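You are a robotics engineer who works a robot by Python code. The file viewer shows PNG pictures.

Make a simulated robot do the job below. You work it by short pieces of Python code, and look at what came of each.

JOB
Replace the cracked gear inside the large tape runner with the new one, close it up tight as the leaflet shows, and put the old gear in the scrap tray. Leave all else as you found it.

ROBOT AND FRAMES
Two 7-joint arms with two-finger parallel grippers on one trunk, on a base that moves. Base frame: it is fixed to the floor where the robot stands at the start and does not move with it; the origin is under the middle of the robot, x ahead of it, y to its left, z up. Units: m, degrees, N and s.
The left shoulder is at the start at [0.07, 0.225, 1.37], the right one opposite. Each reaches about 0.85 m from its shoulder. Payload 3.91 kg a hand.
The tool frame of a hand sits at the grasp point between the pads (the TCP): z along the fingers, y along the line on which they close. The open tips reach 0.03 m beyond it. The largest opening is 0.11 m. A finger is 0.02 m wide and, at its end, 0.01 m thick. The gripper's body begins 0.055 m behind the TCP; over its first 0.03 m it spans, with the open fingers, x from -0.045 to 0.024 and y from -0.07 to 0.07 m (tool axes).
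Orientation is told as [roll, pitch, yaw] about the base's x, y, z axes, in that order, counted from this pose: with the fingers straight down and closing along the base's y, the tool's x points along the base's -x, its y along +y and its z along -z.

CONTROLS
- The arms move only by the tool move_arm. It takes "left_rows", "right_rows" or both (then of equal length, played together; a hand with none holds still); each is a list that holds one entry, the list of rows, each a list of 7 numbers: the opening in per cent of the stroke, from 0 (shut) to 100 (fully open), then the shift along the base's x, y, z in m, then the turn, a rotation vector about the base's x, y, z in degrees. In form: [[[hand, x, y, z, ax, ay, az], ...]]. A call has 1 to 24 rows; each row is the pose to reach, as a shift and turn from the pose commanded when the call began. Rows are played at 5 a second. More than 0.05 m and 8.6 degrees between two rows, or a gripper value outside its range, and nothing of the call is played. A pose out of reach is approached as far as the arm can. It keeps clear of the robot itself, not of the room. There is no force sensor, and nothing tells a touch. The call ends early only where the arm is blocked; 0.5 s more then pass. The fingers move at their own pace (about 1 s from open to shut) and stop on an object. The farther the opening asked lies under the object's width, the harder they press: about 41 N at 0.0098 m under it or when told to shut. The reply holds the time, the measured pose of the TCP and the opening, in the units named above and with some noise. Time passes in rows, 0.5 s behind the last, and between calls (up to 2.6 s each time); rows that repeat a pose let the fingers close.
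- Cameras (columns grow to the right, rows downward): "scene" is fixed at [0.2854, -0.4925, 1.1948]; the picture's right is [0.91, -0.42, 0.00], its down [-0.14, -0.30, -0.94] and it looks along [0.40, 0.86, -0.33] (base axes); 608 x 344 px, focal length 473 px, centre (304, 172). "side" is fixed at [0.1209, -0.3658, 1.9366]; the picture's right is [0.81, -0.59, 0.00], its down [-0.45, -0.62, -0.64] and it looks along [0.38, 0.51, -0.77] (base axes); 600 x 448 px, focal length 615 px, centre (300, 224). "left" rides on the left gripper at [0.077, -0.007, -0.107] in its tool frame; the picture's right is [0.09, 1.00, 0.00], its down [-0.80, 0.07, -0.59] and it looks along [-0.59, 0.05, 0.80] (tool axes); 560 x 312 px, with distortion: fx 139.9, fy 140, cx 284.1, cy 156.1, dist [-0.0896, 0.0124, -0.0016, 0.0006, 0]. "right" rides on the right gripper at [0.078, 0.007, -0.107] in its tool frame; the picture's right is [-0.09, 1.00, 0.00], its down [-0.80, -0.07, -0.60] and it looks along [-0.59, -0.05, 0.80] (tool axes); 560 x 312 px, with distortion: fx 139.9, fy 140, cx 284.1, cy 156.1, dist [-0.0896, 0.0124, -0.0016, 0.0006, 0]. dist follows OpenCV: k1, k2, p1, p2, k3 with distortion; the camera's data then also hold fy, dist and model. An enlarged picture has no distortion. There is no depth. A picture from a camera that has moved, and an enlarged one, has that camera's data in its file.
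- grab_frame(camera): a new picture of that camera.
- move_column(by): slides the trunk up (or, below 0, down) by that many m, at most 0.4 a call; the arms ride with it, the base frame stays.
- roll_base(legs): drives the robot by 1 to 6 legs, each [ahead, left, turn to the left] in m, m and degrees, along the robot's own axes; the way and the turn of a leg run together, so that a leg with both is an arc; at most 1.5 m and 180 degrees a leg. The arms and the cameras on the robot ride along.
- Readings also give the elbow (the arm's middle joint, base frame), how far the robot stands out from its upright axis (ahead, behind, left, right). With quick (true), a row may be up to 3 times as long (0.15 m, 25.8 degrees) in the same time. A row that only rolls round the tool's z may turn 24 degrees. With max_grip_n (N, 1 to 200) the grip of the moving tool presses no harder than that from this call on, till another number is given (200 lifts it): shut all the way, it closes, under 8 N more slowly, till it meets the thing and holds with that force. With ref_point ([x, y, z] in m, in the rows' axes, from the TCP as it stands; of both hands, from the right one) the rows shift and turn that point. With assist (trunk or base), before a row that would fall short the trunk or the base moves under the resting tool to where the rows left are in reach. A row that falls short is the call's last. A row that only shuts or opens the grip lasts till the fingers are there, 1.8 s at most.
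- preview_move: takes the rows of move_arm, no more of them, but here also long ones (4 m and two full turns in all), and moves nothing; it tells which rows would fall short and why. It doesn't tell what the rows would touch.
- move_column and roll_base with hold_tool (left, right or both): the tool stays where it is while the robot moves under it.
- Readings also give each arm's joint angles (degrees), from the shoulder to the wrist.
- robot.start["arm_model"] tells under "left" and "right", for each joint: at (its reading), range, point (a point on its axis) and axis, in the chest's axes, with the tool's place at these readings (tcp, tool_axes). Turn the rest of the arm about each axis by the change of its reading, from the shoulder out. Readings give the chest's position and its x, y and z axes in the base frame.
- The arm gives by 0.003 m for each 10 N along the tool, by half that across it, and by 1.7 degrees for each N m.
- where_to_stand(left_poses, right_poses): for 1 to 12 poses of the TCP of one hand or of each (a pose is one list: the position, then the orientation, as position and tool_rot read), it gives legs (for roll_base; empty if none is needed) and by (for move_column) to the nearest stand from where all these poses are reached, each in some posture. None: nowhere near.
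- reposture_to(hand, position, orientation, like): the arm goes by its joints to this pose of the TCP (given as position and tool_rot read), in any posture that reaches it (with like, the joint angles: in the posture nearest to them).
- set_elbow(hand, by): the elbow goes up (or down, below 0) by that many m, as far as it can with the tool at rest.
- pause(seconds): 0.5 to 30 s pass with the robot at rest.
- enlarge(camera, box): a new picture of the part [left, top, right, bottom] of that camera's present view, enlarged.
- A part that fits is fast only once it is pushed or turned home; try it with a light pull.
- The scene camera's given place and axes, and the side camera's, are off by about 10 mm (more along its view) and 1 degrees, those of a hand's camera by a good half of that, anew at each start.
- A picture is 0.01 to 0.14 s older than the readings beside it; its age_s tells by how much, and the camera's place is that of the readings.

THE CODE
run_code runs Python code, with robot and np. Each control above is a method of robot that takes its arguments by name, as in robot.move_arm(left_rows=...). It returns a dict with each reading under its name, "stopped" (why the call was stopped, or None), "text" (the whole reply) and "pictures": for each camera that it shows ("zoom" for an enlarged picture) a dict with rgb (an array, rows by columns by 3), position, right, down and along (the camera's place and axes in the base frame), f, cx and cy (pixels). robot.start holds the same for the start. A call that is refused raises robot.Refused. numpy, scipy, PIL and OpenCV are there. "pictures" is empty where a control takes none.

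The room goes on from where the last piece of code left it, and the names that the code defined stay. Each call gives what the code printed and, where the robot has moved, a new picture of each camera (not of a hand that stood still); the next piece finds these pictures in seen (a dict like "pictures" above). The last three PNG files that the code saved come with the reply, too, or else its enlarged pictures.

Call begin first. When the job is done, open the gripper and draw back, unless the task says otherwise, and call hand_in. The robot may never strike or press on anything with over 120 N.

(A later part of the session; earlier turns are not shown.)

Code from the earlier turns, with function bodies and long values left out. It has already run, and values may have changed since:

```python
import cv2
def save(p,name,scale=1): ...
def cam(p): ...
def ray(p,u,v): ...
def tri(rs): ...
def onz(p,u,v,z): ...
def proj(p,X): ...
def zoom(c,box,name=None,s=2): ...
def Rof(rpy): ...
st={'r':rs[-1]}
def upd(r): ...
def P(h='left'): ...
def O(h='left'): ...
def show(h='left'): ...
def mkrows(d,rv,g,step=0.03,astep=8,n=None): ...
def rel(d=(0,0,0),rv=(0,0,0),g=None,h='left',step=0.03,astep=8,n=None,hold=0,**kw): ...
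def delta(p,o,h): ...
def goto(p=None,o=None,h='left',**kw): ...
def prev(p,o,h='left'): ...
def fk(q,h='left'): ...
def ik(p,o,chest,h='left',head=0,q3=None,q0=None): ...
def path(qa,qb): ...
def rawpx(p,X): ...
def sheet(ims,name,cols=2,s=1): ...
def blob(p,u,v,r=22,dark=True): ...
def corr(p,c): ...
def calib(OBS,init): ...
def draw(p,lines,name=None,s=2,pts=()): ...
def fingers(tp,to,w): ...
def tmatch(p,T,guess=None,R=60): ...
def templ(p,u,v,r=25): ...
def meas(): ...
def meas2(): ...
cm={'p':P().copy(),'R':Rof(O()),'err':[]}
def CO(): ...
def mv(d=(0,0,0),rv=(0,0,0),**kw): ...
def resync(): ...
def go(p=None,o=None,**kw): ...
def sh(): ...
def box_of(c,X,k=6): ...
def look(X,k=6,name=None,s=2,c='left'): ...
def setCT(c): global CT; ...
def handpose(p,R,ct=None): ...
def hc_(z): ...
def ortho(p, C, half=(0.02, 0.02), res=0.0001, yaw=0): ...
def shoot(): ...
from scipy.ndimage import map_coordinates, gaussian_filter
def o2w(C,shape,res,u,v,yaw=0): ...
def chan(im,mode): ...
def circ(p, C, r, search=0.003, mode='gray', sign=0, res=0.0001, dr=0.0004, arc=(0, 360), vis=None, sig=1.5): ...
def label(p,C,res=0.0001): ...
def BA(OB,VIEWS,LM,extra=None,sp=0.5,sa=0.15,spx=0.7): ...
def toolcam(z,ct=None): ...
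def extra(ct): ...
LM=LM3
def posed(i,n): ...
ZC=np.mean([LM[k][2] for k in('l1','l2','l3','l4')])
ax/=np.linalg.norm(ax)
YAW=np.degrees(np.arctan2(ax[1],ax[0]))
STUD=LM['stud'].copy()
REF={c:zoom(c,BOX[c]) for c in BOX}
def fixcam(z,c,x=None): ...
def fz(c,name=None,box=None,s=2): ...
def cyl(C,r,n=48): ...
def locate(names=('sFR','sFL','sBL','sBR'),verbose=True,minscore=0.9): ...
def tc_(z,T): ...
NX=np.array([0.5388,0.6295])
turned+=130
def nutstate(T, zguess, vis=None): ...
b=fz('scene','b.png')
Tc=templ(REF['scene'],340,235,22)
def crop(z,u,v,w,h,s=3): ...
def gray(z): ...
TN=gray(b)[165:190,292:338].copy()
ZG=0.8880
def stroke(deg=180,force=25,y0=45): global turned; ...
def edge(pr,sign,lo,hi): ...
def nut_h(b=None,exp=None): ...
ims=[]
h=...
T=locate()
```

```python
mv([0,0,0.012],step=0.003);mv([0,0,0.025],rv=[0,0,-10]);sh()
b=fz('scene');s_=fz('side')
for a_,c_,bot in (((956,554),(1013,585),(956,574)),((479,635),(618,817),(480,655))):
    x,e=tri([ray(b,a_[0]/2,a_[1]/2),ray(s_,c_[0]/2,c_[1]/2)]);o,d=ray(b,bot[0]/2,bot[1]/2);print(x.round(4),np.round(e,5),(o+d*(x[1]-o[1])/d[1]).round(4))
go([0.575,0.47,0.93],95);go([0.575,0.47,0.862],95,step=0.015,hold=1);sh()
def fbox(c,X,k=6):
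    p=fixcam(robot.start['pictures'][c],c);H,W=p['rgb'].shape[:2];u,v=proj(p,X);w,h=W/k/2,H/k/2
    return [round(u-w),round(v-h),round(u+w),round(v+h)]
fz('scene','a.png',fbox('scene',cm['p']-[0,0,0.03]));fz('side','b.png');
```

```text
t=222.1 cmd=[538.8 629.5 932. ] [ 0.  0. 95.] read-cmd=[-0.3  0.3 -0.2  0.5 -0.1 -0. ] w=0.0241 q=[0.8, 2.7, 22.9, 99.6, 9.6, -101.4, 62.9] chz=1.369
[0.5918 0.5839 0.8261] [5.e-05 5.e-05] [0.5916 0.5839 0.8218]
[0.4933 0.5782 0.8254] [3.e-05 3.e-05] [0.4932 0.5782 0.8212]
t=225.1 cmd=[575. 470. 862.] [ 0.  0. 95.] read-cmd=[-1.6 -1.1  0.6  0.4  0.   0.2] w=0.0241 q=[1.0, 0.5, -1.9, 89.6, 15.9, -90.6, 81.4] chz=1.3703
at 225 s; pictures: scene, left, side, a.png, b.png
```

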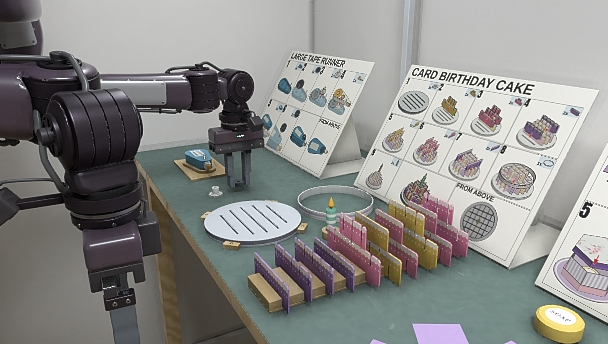

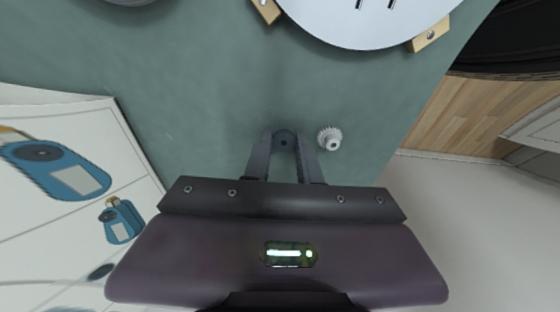

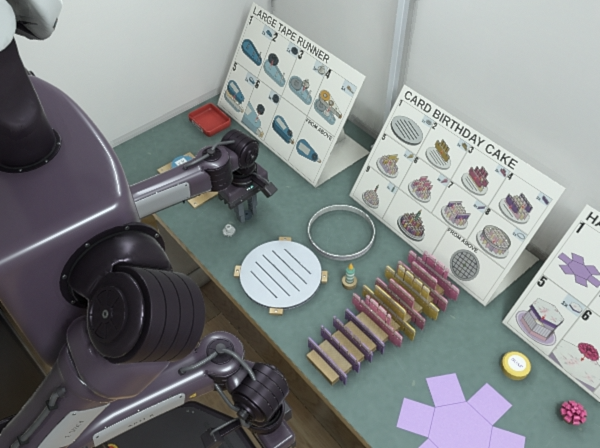

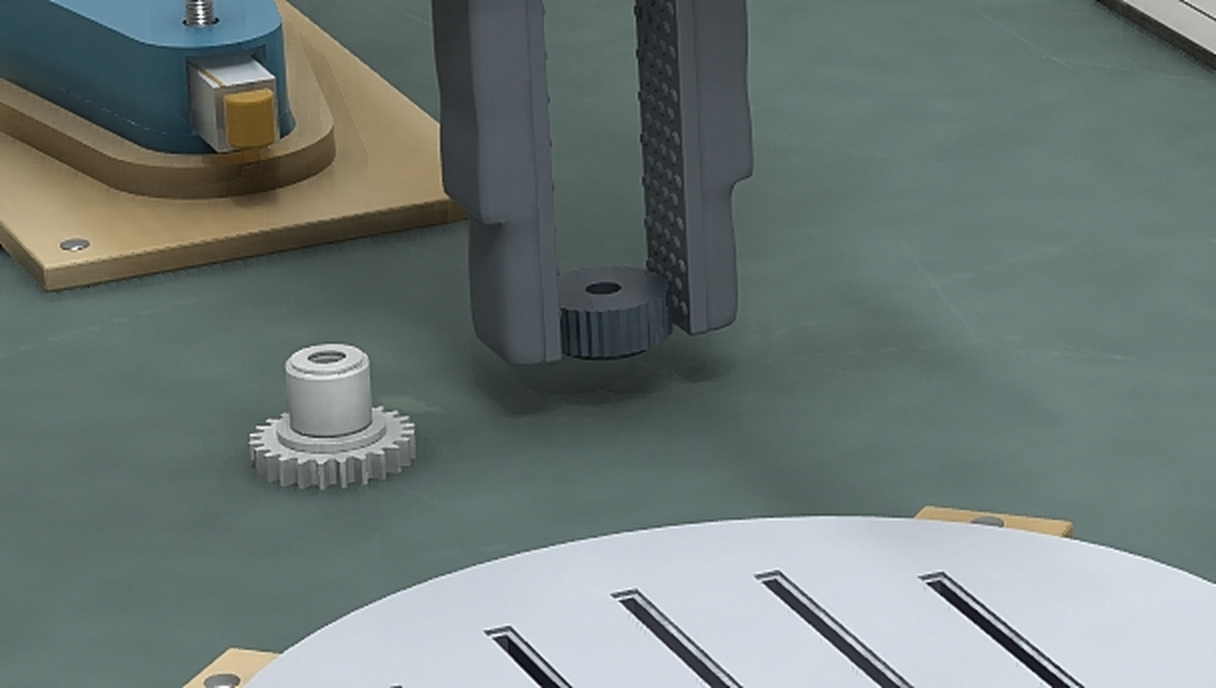

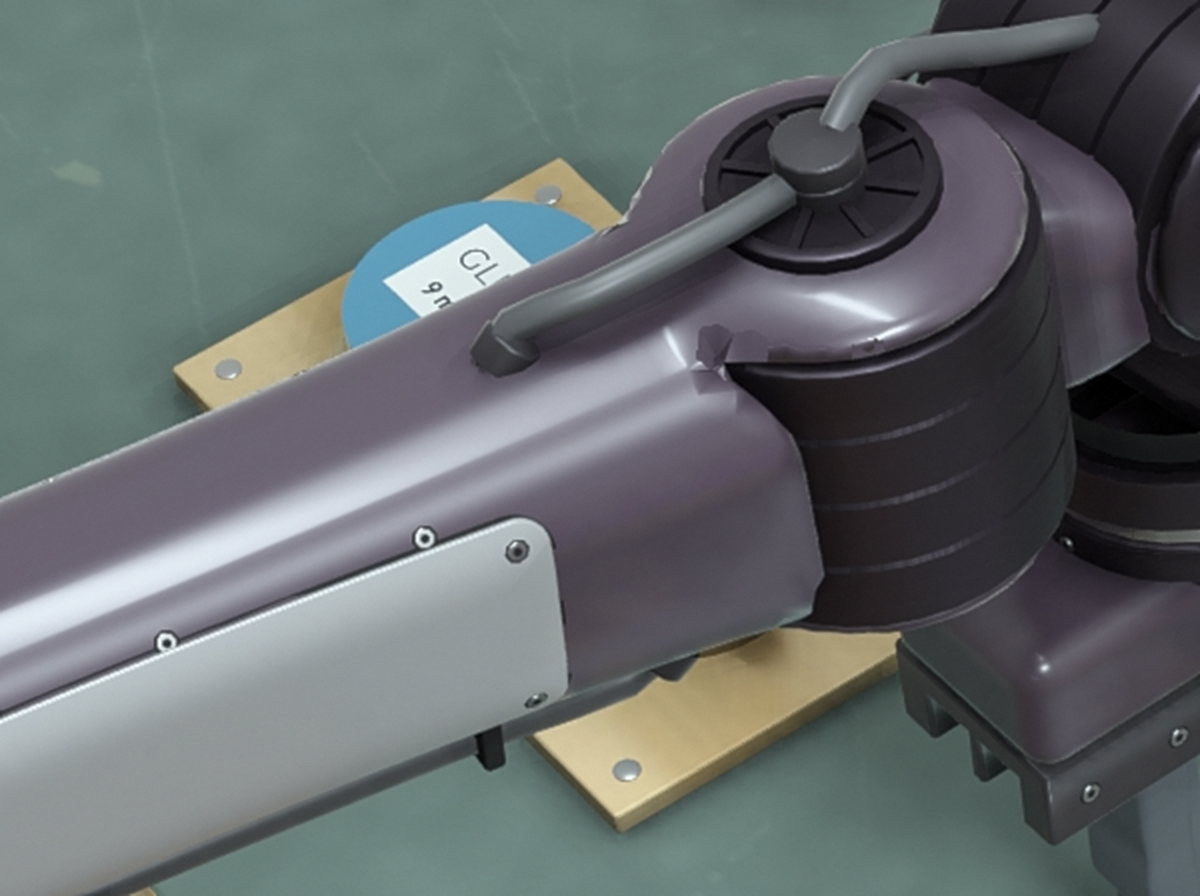

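```python
def touchdown(z0,z1,X,tuv,r=18,step=0.001):
    go([cm['p'][0],cm['p'][1],z0],step=0.004,hold=1)
    bx=fbox('scene',X);b=fz('scene',box=bx);u,v=proj(b,tuv(cm['p']));Tq=templ(b,u,v,r);out=[(round(z0,4),int(v))]
    while cm['p'][2]>z1+1e-6:
        mv([0,0,-step]);b=fz('scene',box=bx);out.append((round(cm['p'][2],4),round(float(tmatch(b,Tq)[1]),1)))
    print(out);return b
b=touchdown(0.856,0.852,cm['p']-[0,0,0.035],lambda p:p-[0,0,0.026],r=14);save(b,'a.png',2)
```

```text
[(0.856, 162), (np.float64(0.855), 165.2), (np.float64(0.854), 170.6), (np.float64(0.853), 171.9), (np.float64(0.852), 174.3)]
at 228 s; pictures: scene, left, side, a.png
```

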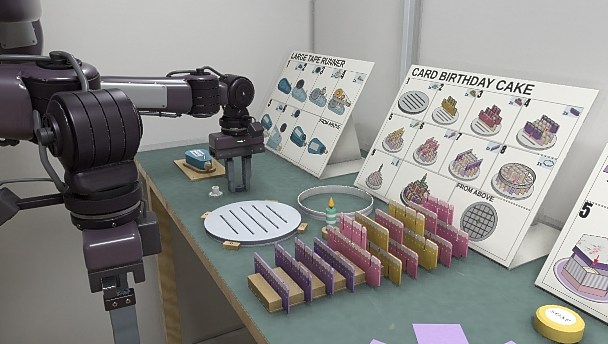

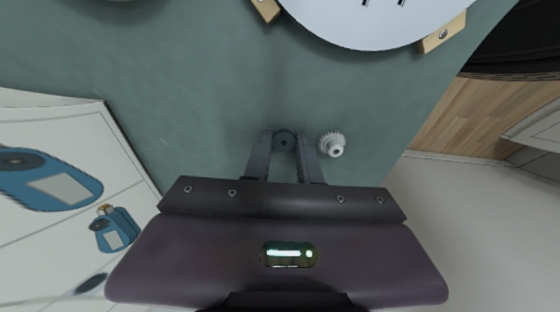

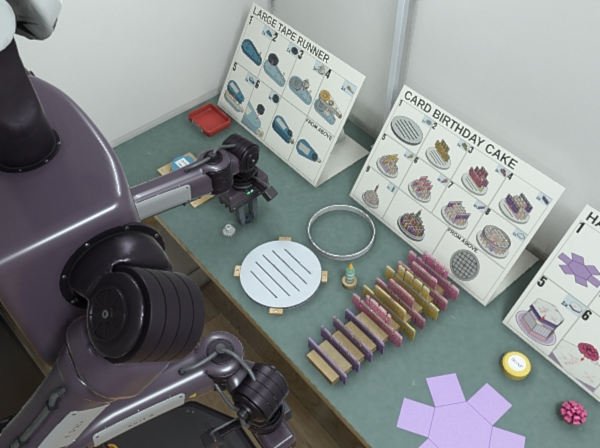

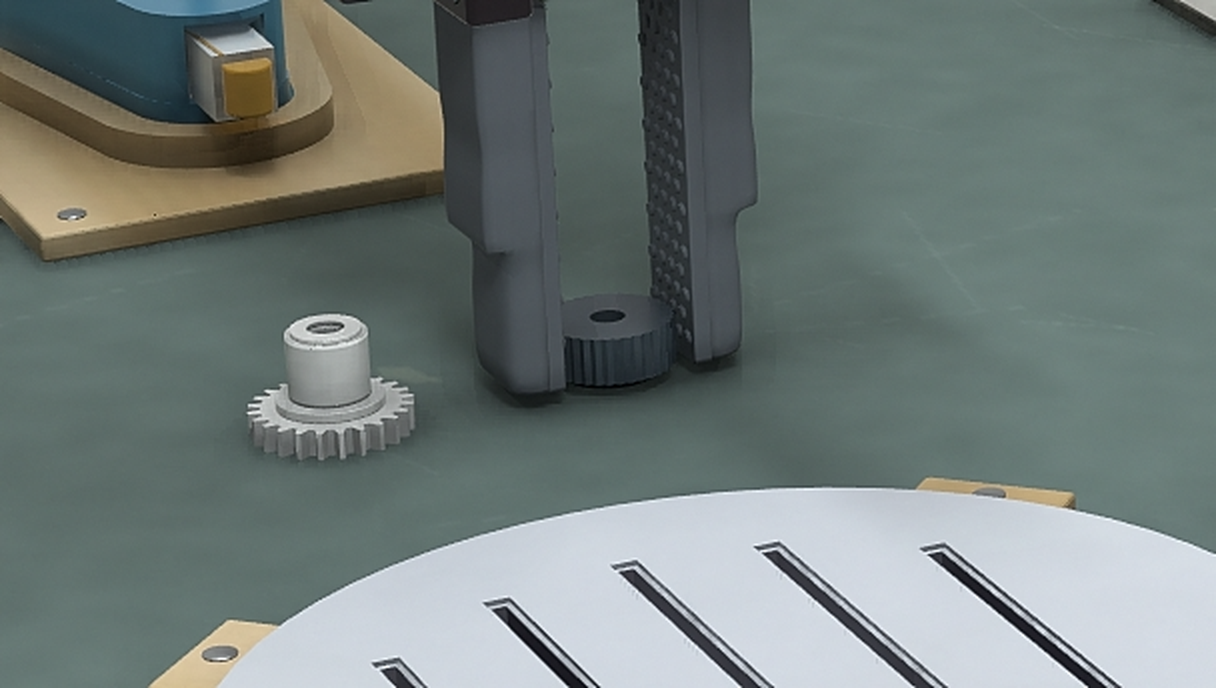

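```python
b=touchdown(0.852,0.850,cm['p']-[0,0,0.035],lambda p:p-[0,0,0.026],r=14)
mv([0,0,0.0005]);mv(g=33,hold=1);NUT=dict(p=cm['p'].copy(),pic=look(cm['p']-[0,0,0.02]))
mv([0,0,0.07],step=0.02)
BIG=STUD+ax*0.066
go([BIG[0],BIG[1],0.915],YAW,g=68,hold=1);sh();T=locate()
def cover_pose(T,z=ZC,C=None):
    C=np.array([*(STUD+ax*0.056)[:2],z]) if C is None else C
    L=label(tc_(look(C,k=4),T),C);a_=L['l3']+L['l4']-L['l1']-L['l2'];a_/=np.linalg.norm(a_);ce=sum(L.values())/4
    return ce-a_*0.056,np.degrees(np.arctan2(a_[1],a_[0])),np.linalg.norm(L['l3']-L['l2']),np.linalg.norm(L['l1']-L['l2'])
def studpos(T,vis=None):
    return circ(tc_(look(STUD),T),STUD,0.00198,search=0.002,sign=-1,dr=0.0002,res=0.00007,vis=vis)
print(((LM['l1']+LM['l2']+LM['l3']+LM['l4'])/4-STUD)@ax)
print(cover_pose(T),studpos(T));look(STUD+ax*0.03,k=4,name='a.png');fz('scene','b.png');
```

```text
[(0.852, 148), (np.float64(0.851), 147.8), (np.float64(0.85), 147.6)]
t=234.5 cmd=[534.8 695.7 915. ] [ 0.   0.  93.7] read-cmd=[ 0.8 -2.2  0.5 -0.1  0.3 -0.1] w=0.0754 q=[5.6, 5.1, 31.5, 90.6, 9.8, -98.2, 52.3] chz=1.3702
true-cmd [ 1.26  0.25  0.32 -0.02  0.01 -0.18] {'sFR': np.float64(2.36), 'sFL': np.float64(2.2), 'sBL': np.float64(2.08), 'sBR': np.float64(2.4)} res 0.4
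0.05600320390281825
(array([0.53889296, 0.62982894, 0.8566086 ]), np.float64(94.34539065106406), np.float64(0.05613249078943958), np.float64(0.02599056963336782)) (array([0.53894179, 0.63015464, 0.86849353]), np.float64(0.0019695980024810886), np.float64(3.2825949302856468))
at 234 s; pictures: scene, left, side, a.png, b.png
```

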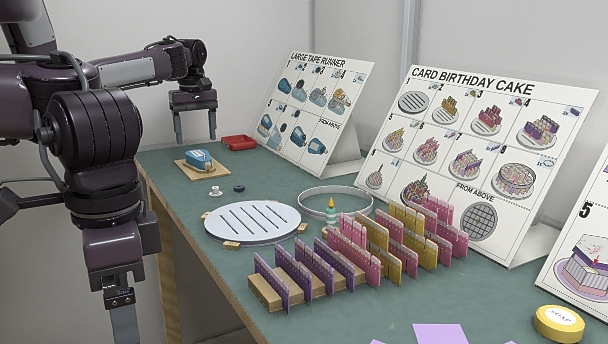

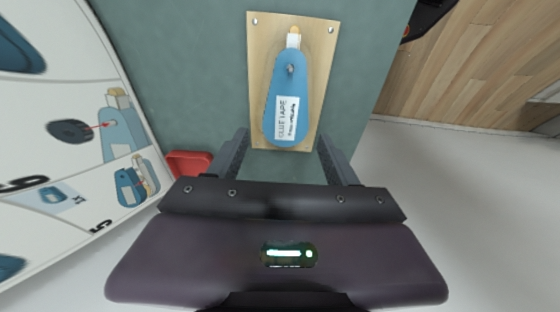

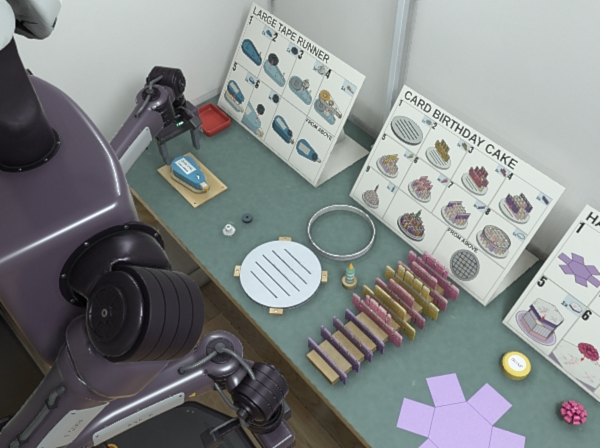

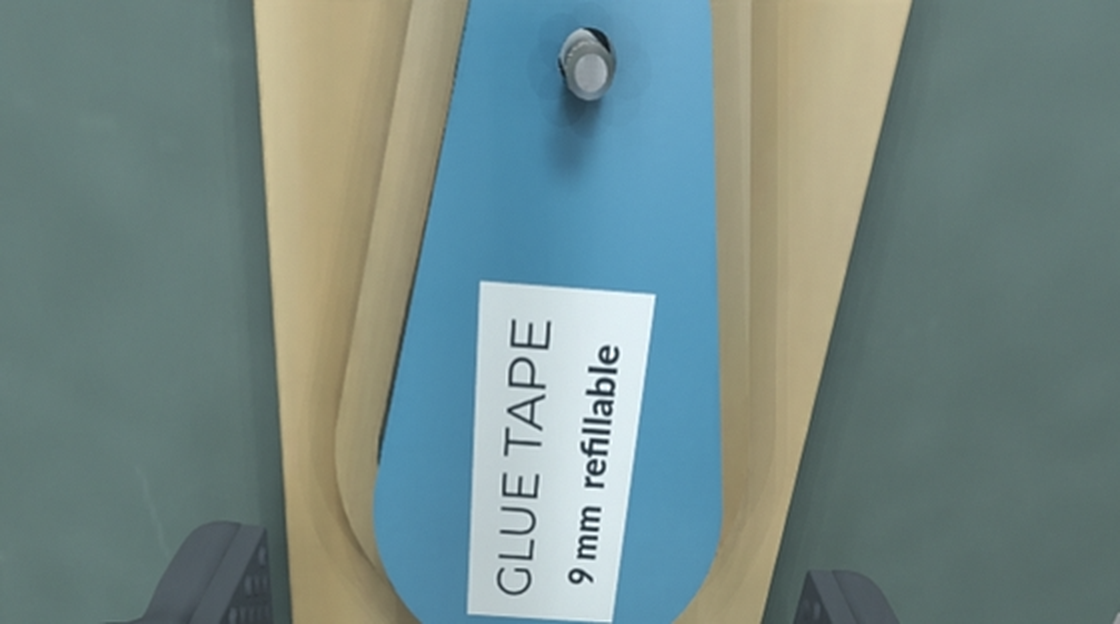

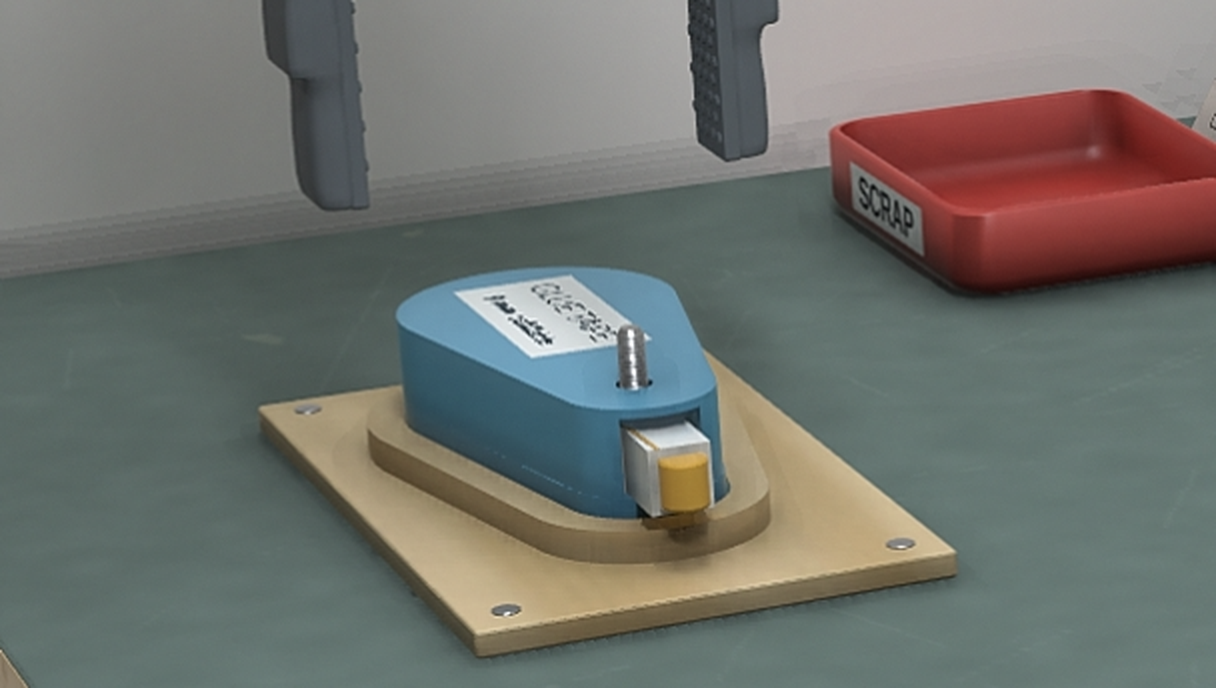

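```python
def servo(p,yaw=None,n=3,tol=0.0004,ztol=0.0008,names=('sFR','sFL','sBL','sBR'),gain=0.8):
    # bring the TRUE tool position to p, using the jig's screws
    for i in range(n+1):
        T=locate(names,verbose=False);e=np.array(p)-T[0]
        if (np.linalg.norm(e[:2])<tol and abs(e[2])<ztol) or i==n: break
        mv(e*gain,hold=1)
    print('servo err',(e*1000).round(2),'true-cmd',((T[0]-cm['p'])*1000).round(2),'it',i);return T
cp_,cy_,_,_=cover_pose(T);a_=np.array([np.cos(np.radians(cy_)),np.sin(np.radians(cy_)),0])
gp=cp_+a_*0.064
go([gp[0]-0.0007,gp[1]-0.0003,0.871],cy_-0.0,step=0.008,hold=1);T=servo([gp[0],gp[1],0.8715])
mv(g=0,max_grip_n=15,hold=3);sh();T=locate(('sFR','sFL'))
COV_PICK=dict(cp=cm['p'].copy(),T=T,pose=cover_pose(T));print(COV_PICK['pose'],studpos(T))
b0=fz('scene')
mv([0,0,0.004],n=4,hold=1);sh();T=locate(('sFR','sFL'));b=fz('scene');print(tmatch(b0,Tc),tmatch(b,Tc))
save(b,'a.png',2);look(STUD+ax*0.03,k=4,name='b.png');
```

```text
servo err [0.21 0.04 0.04] true-cmd [0.65 2.26 0.54] it 1
t=239.1 cmd=[533.2 691.3 870.9] [ 0.   0.  94.3] read-cmd=[ 0.1  1.1  0.4  0.2 -0.1 -0.2] w=0.0583 q=[5.2, 3.7, 32.1, 84.9, 10.2, -90.9, 51.9] chz=1.3702
true-cmd [ 0.38  2.38  0.09  0.01 -0.02 -0.26] {'sFR': np.float64(2.5), 'sFL': np.float64(2.33)} res 0.3
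(array([0.53829746, 0.63024695, 0.8566086 ]), np.float64(94.26327848257256), np.float64(0.05590070499821711), np.float64(0.026005569777538727)) (array([0.54006834, 0.62876437, 0.86849353]), np.float64(0.0021483175287859394), np.float64(1.5103782060046065))
t=240.2 cmd=[533.2 691.3 874.9] [ 0.   0.  94.3] read-cmd=[-0.7 -0.5  1.   0.2 -0.1 -0.2] w=0.0583 q=[5.0, 3.7, 31.9, 85.6, 10.3, -91.5, 52.0] chz=1.3702
true-cmd [ 0.39  2.09 -0.19  0.01 -0.02 -0.27] {'sFR': np.float64(2.49), 'sFL': np.float64(2.3)} res 0.3
(np.float32(338.16052), np.float32(234.9413), 0.9838191866874695) (np.float32(338.1109), np.float32(234.95427), 0.9721962809562683)
at 240 s; pictures: scene, left, side, a.png, b.png
```

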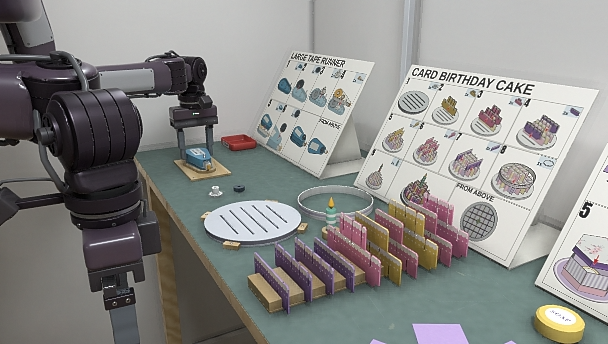

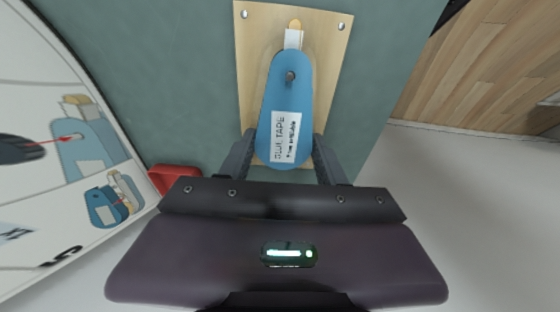

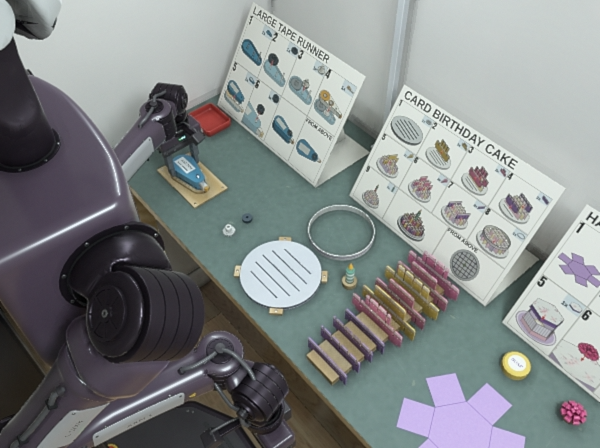

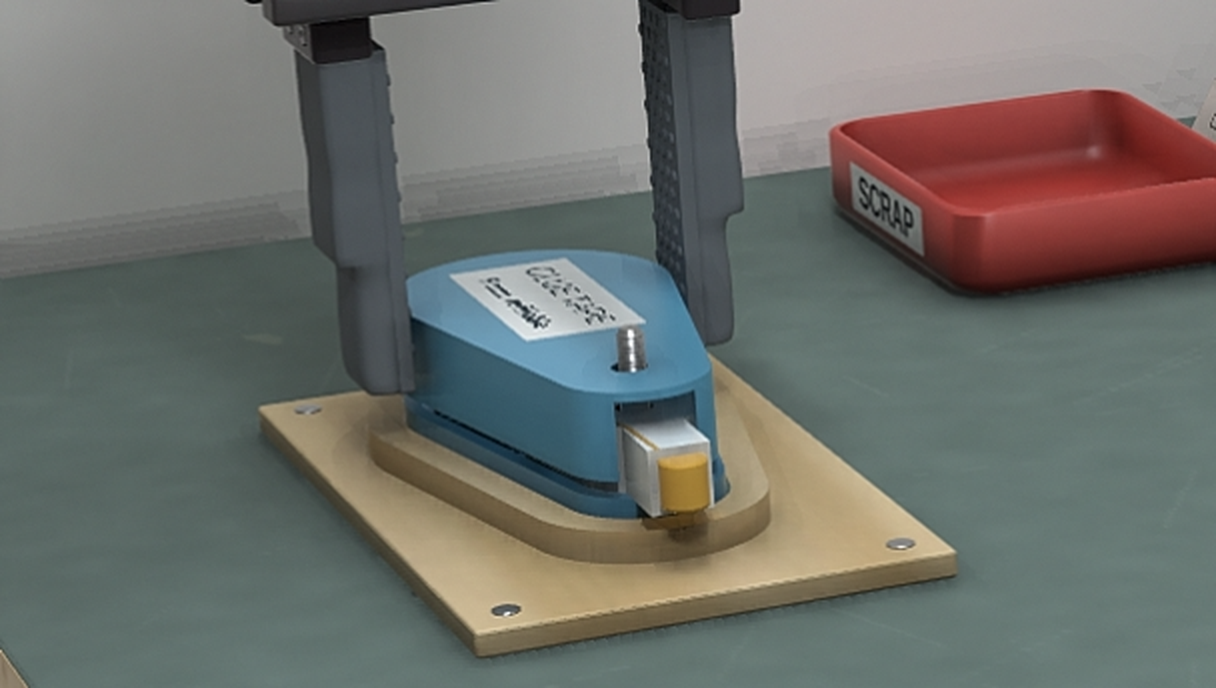

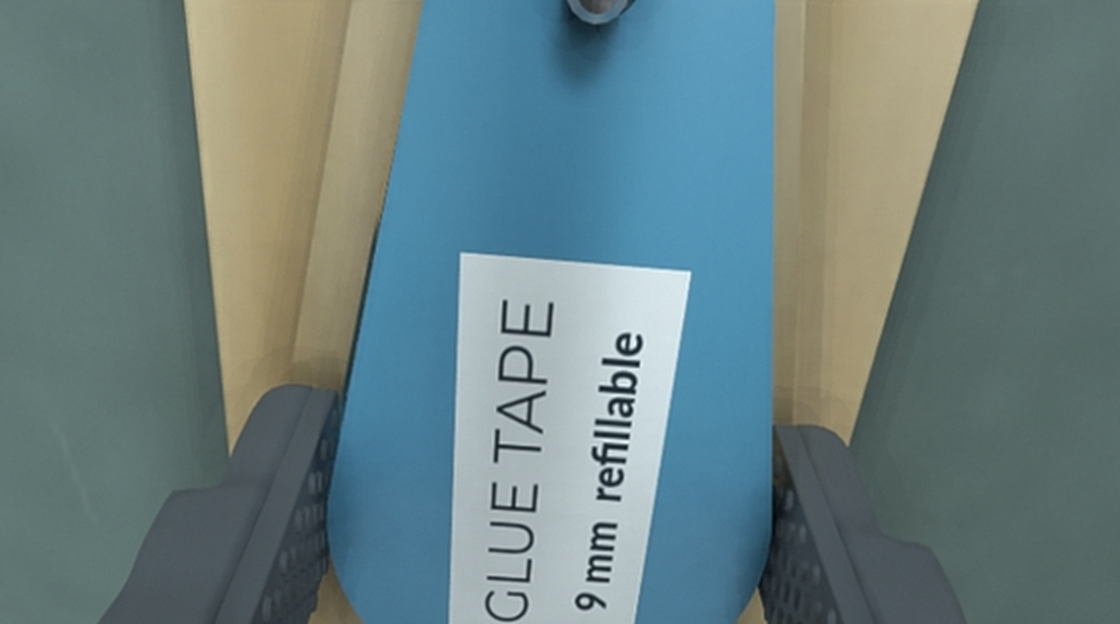

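```python
ims=[]
for i in range(3):
    mv([0,0,0.006],n=4);b=fz('scene');print(np.round(tmatch(b,Tc),1));ims.append(b)
mv([0,0,0.03],step=0.006);b=fz('scene');print(np.round(tmatch(b,Tc),1));ims.append(b);sh();T=locate(('sFR','sFL'))
sheet(ims,'a.png');fz('side','b.png');
```

```text
[337.4 234.8   0.9]
[337.4 234.8   0.9]
[337.3 234.8   0.9]
[337.3 234.8   0.8]
t=245.0 cmd=[533.2 691.3 922.9] [ 0.   0.  94.3] read-cmd=[-1.9  0.2  0.4  0.2 -0.1 -0.2] w=0.0583 q=[4.5, 5.0, 30.8, 93.0, 11.0, -99.3, 52.4] chz=1.3702
true-cmd [-0.11  2.02 -0.11  0.01 -0.01 -0.25] {'sFR': np.float64(2.36), 'sFL': np.float64(2.25)} res 0.4
at 245 s; pictures: scene, left, side, a.png, b.png
```

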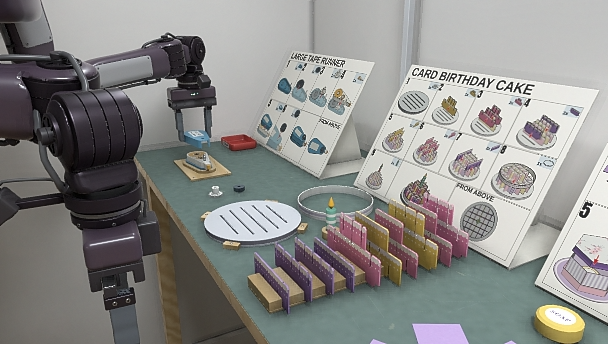

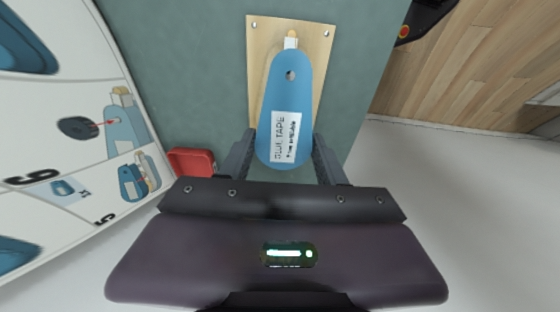

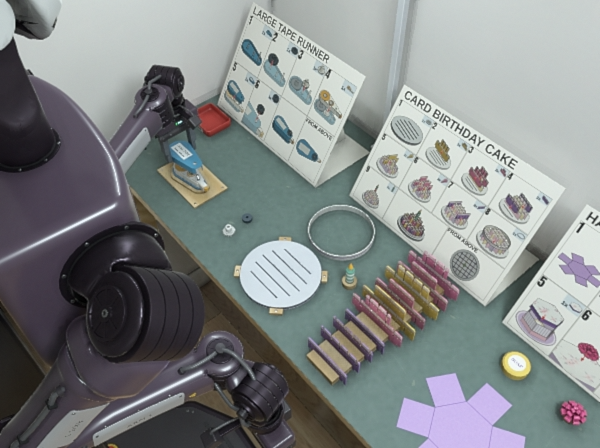

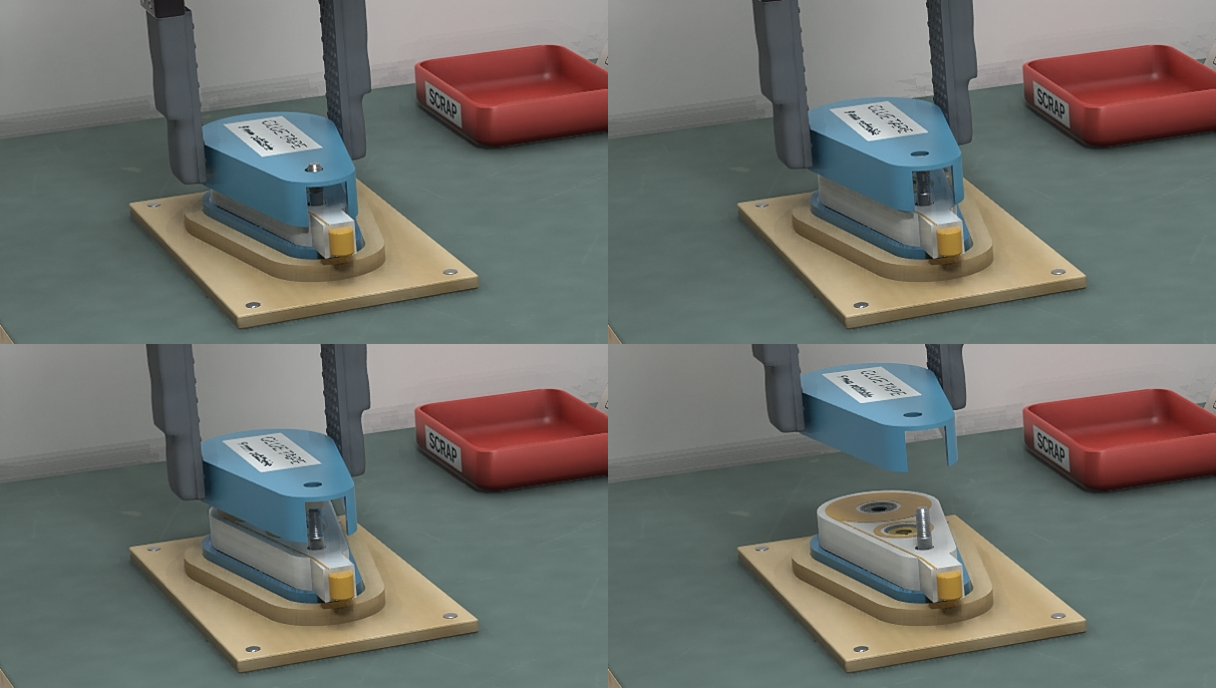

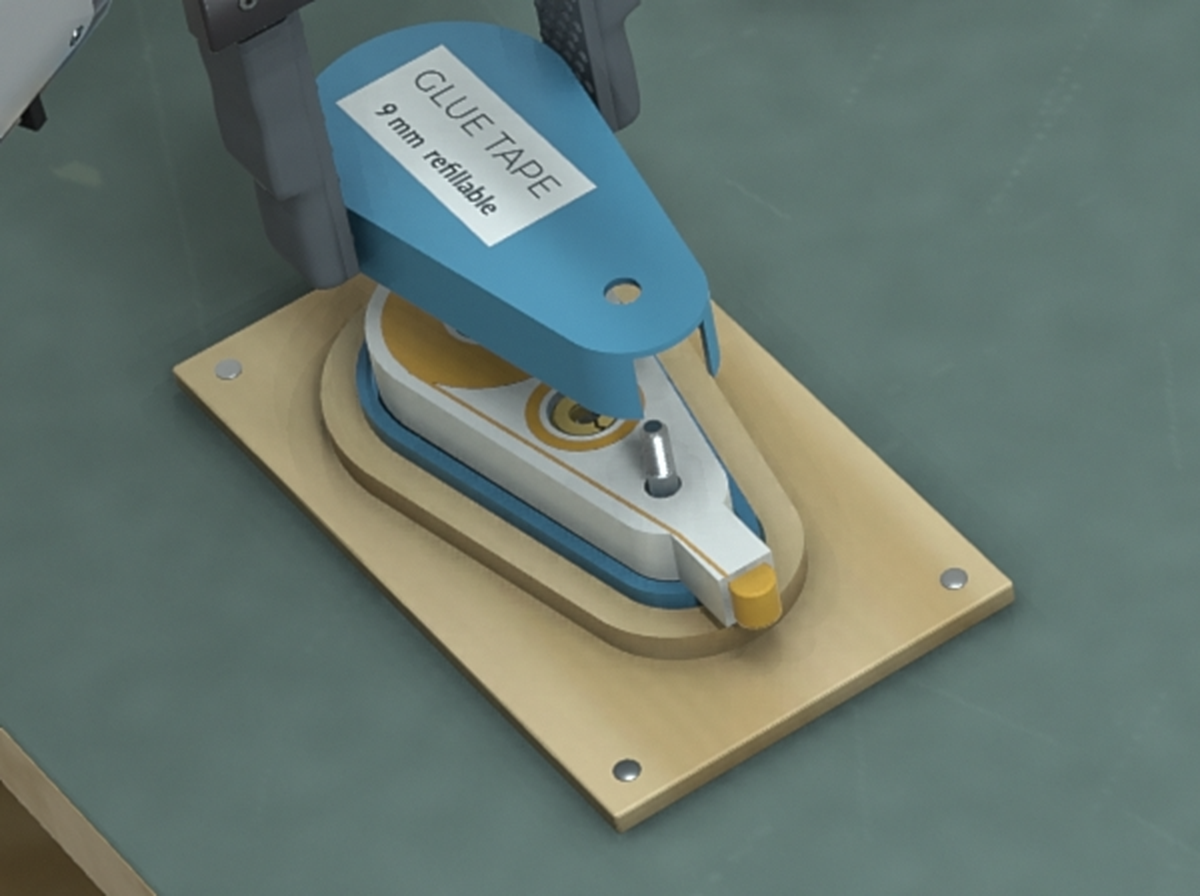

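```python
go([0.652,0.685,0.915],step=0.02);go([0.652,0.685,0.862],step=0.012,hold=1);sh()
b=touchdown(0.858,0.854,cm['p']-[0,0.02,0.03],lambda p:p-[0,0.015,0.0144],r=20);save(b,'a.png',2);sh()
```

```text
t=249.3 cmd=[652. 685. 862.] [ 0.   0.  94.3] read-cmd=[-0.2 -1.7 -0.6  0.2 -0.1 -0.2] w=0.0583 q=[25.7, 10.4, 23.0, 55.9, 11.5, -83.0, 57.8] chz=1.3702
[(0.858, 143), (np.float64(0.857), 144.0), (np.float64(0.856), 147.0), (np.float64(0.855), 146.5), (np.float64(0.854), 149.9)]
t=251.7 cmd=[652. 685. 854.] [ 0.   0.  94.3] read-cmd=[-0.7 -0.8  0.   0.2 -0.1 -0.2] w=0.0583 q=[26.3, 10.6, 23.3, 53.9, 11.3, -81.6, 57.7] chz=1.3702
at 252 s; pictures: scene, left, side, a.png
```

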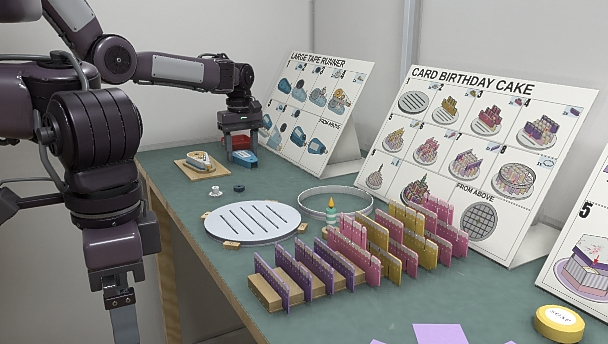

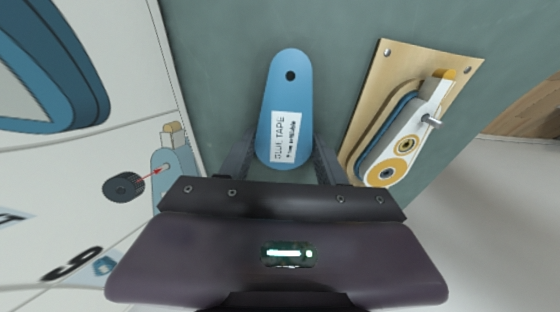

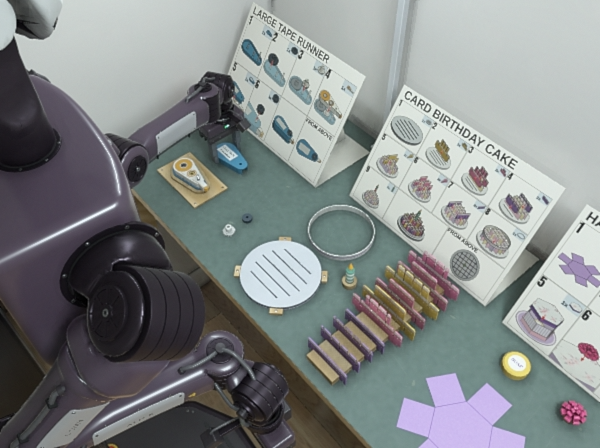

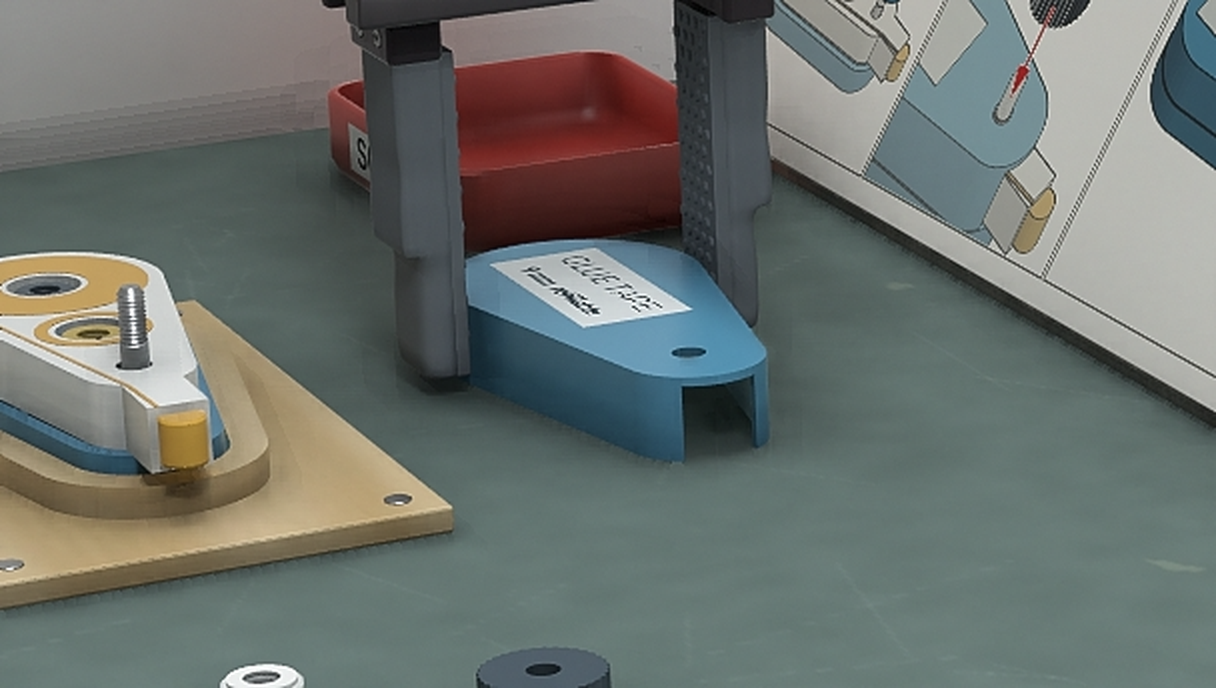

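```python
b=touchdown(0.854,0.853,cm['p']-[0,0.02,0.03],lambda p:p-[0,0.015,0.0144],r=20)
mv(g=68,hold=1);COV=dict(p=cm['p'].copy(),o=CO(),pic=look(cm['p']-[0,0.01,0.0144],k=4))
mv([0,0,0.065],step=0.015)
CV=[]
for dy,z,o in ((0.066,0.915,YAW),(0.02,0.915,YAW),(0.03,0.915,YAW+80)):
    p=STUD+ax*dy;go([p[0],p[1]-0.001,z],o,hold=1);T=locate()
    CV.append([tc_(look(np.array([*(STUD+ax*s)[:2],0.851]),k=k),T) for s,k in ((0,6),(0.033,6),(0.066,6),(0.025,3))])
sheet([c for v in CV for c in v[:3]],'a.png',cols=3)
save({'rgb':ortho(CV[0][3],[*(STUD+ax*0.03)[:2],0.851],(0.04,0.07),0.00012,yaw=YAW-90)},'b.png');fz('scene','c.png');
```

```text
[(0.854, 136), (np.float64(0.853), 137.7)]
true-cmd [ 0.84  1.21 -0.05  0.14 -0.11 -0.16] {'sFR': np.float64(2.36), 'sFL': np.float64(2.24), 'sBL': np.float64(2.1), 'sBR': np.float64(2.39)} res 0.8
true-cmd [ 0.26  1.67  1.31  0.21 -0.06 -0.06] {'sFR': np.float64(2.38), 'sFL': np.float64(2.22), 'sBL': np.float64(1.99), 'sBR': np.float64(2.24)} res 1.3
true-cmd [-0.8   2.01  1.29 -0.03  0.02 -0.68] {'sFR': np.float64(2.26), 'sFL': np.float64(1.31), 'sBL': np.float64(0.43), 'sBR': np.float64(2.53)} res 0.7
at 260 s; pictures: scene, left, side, a.png, b.png, c.png
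```

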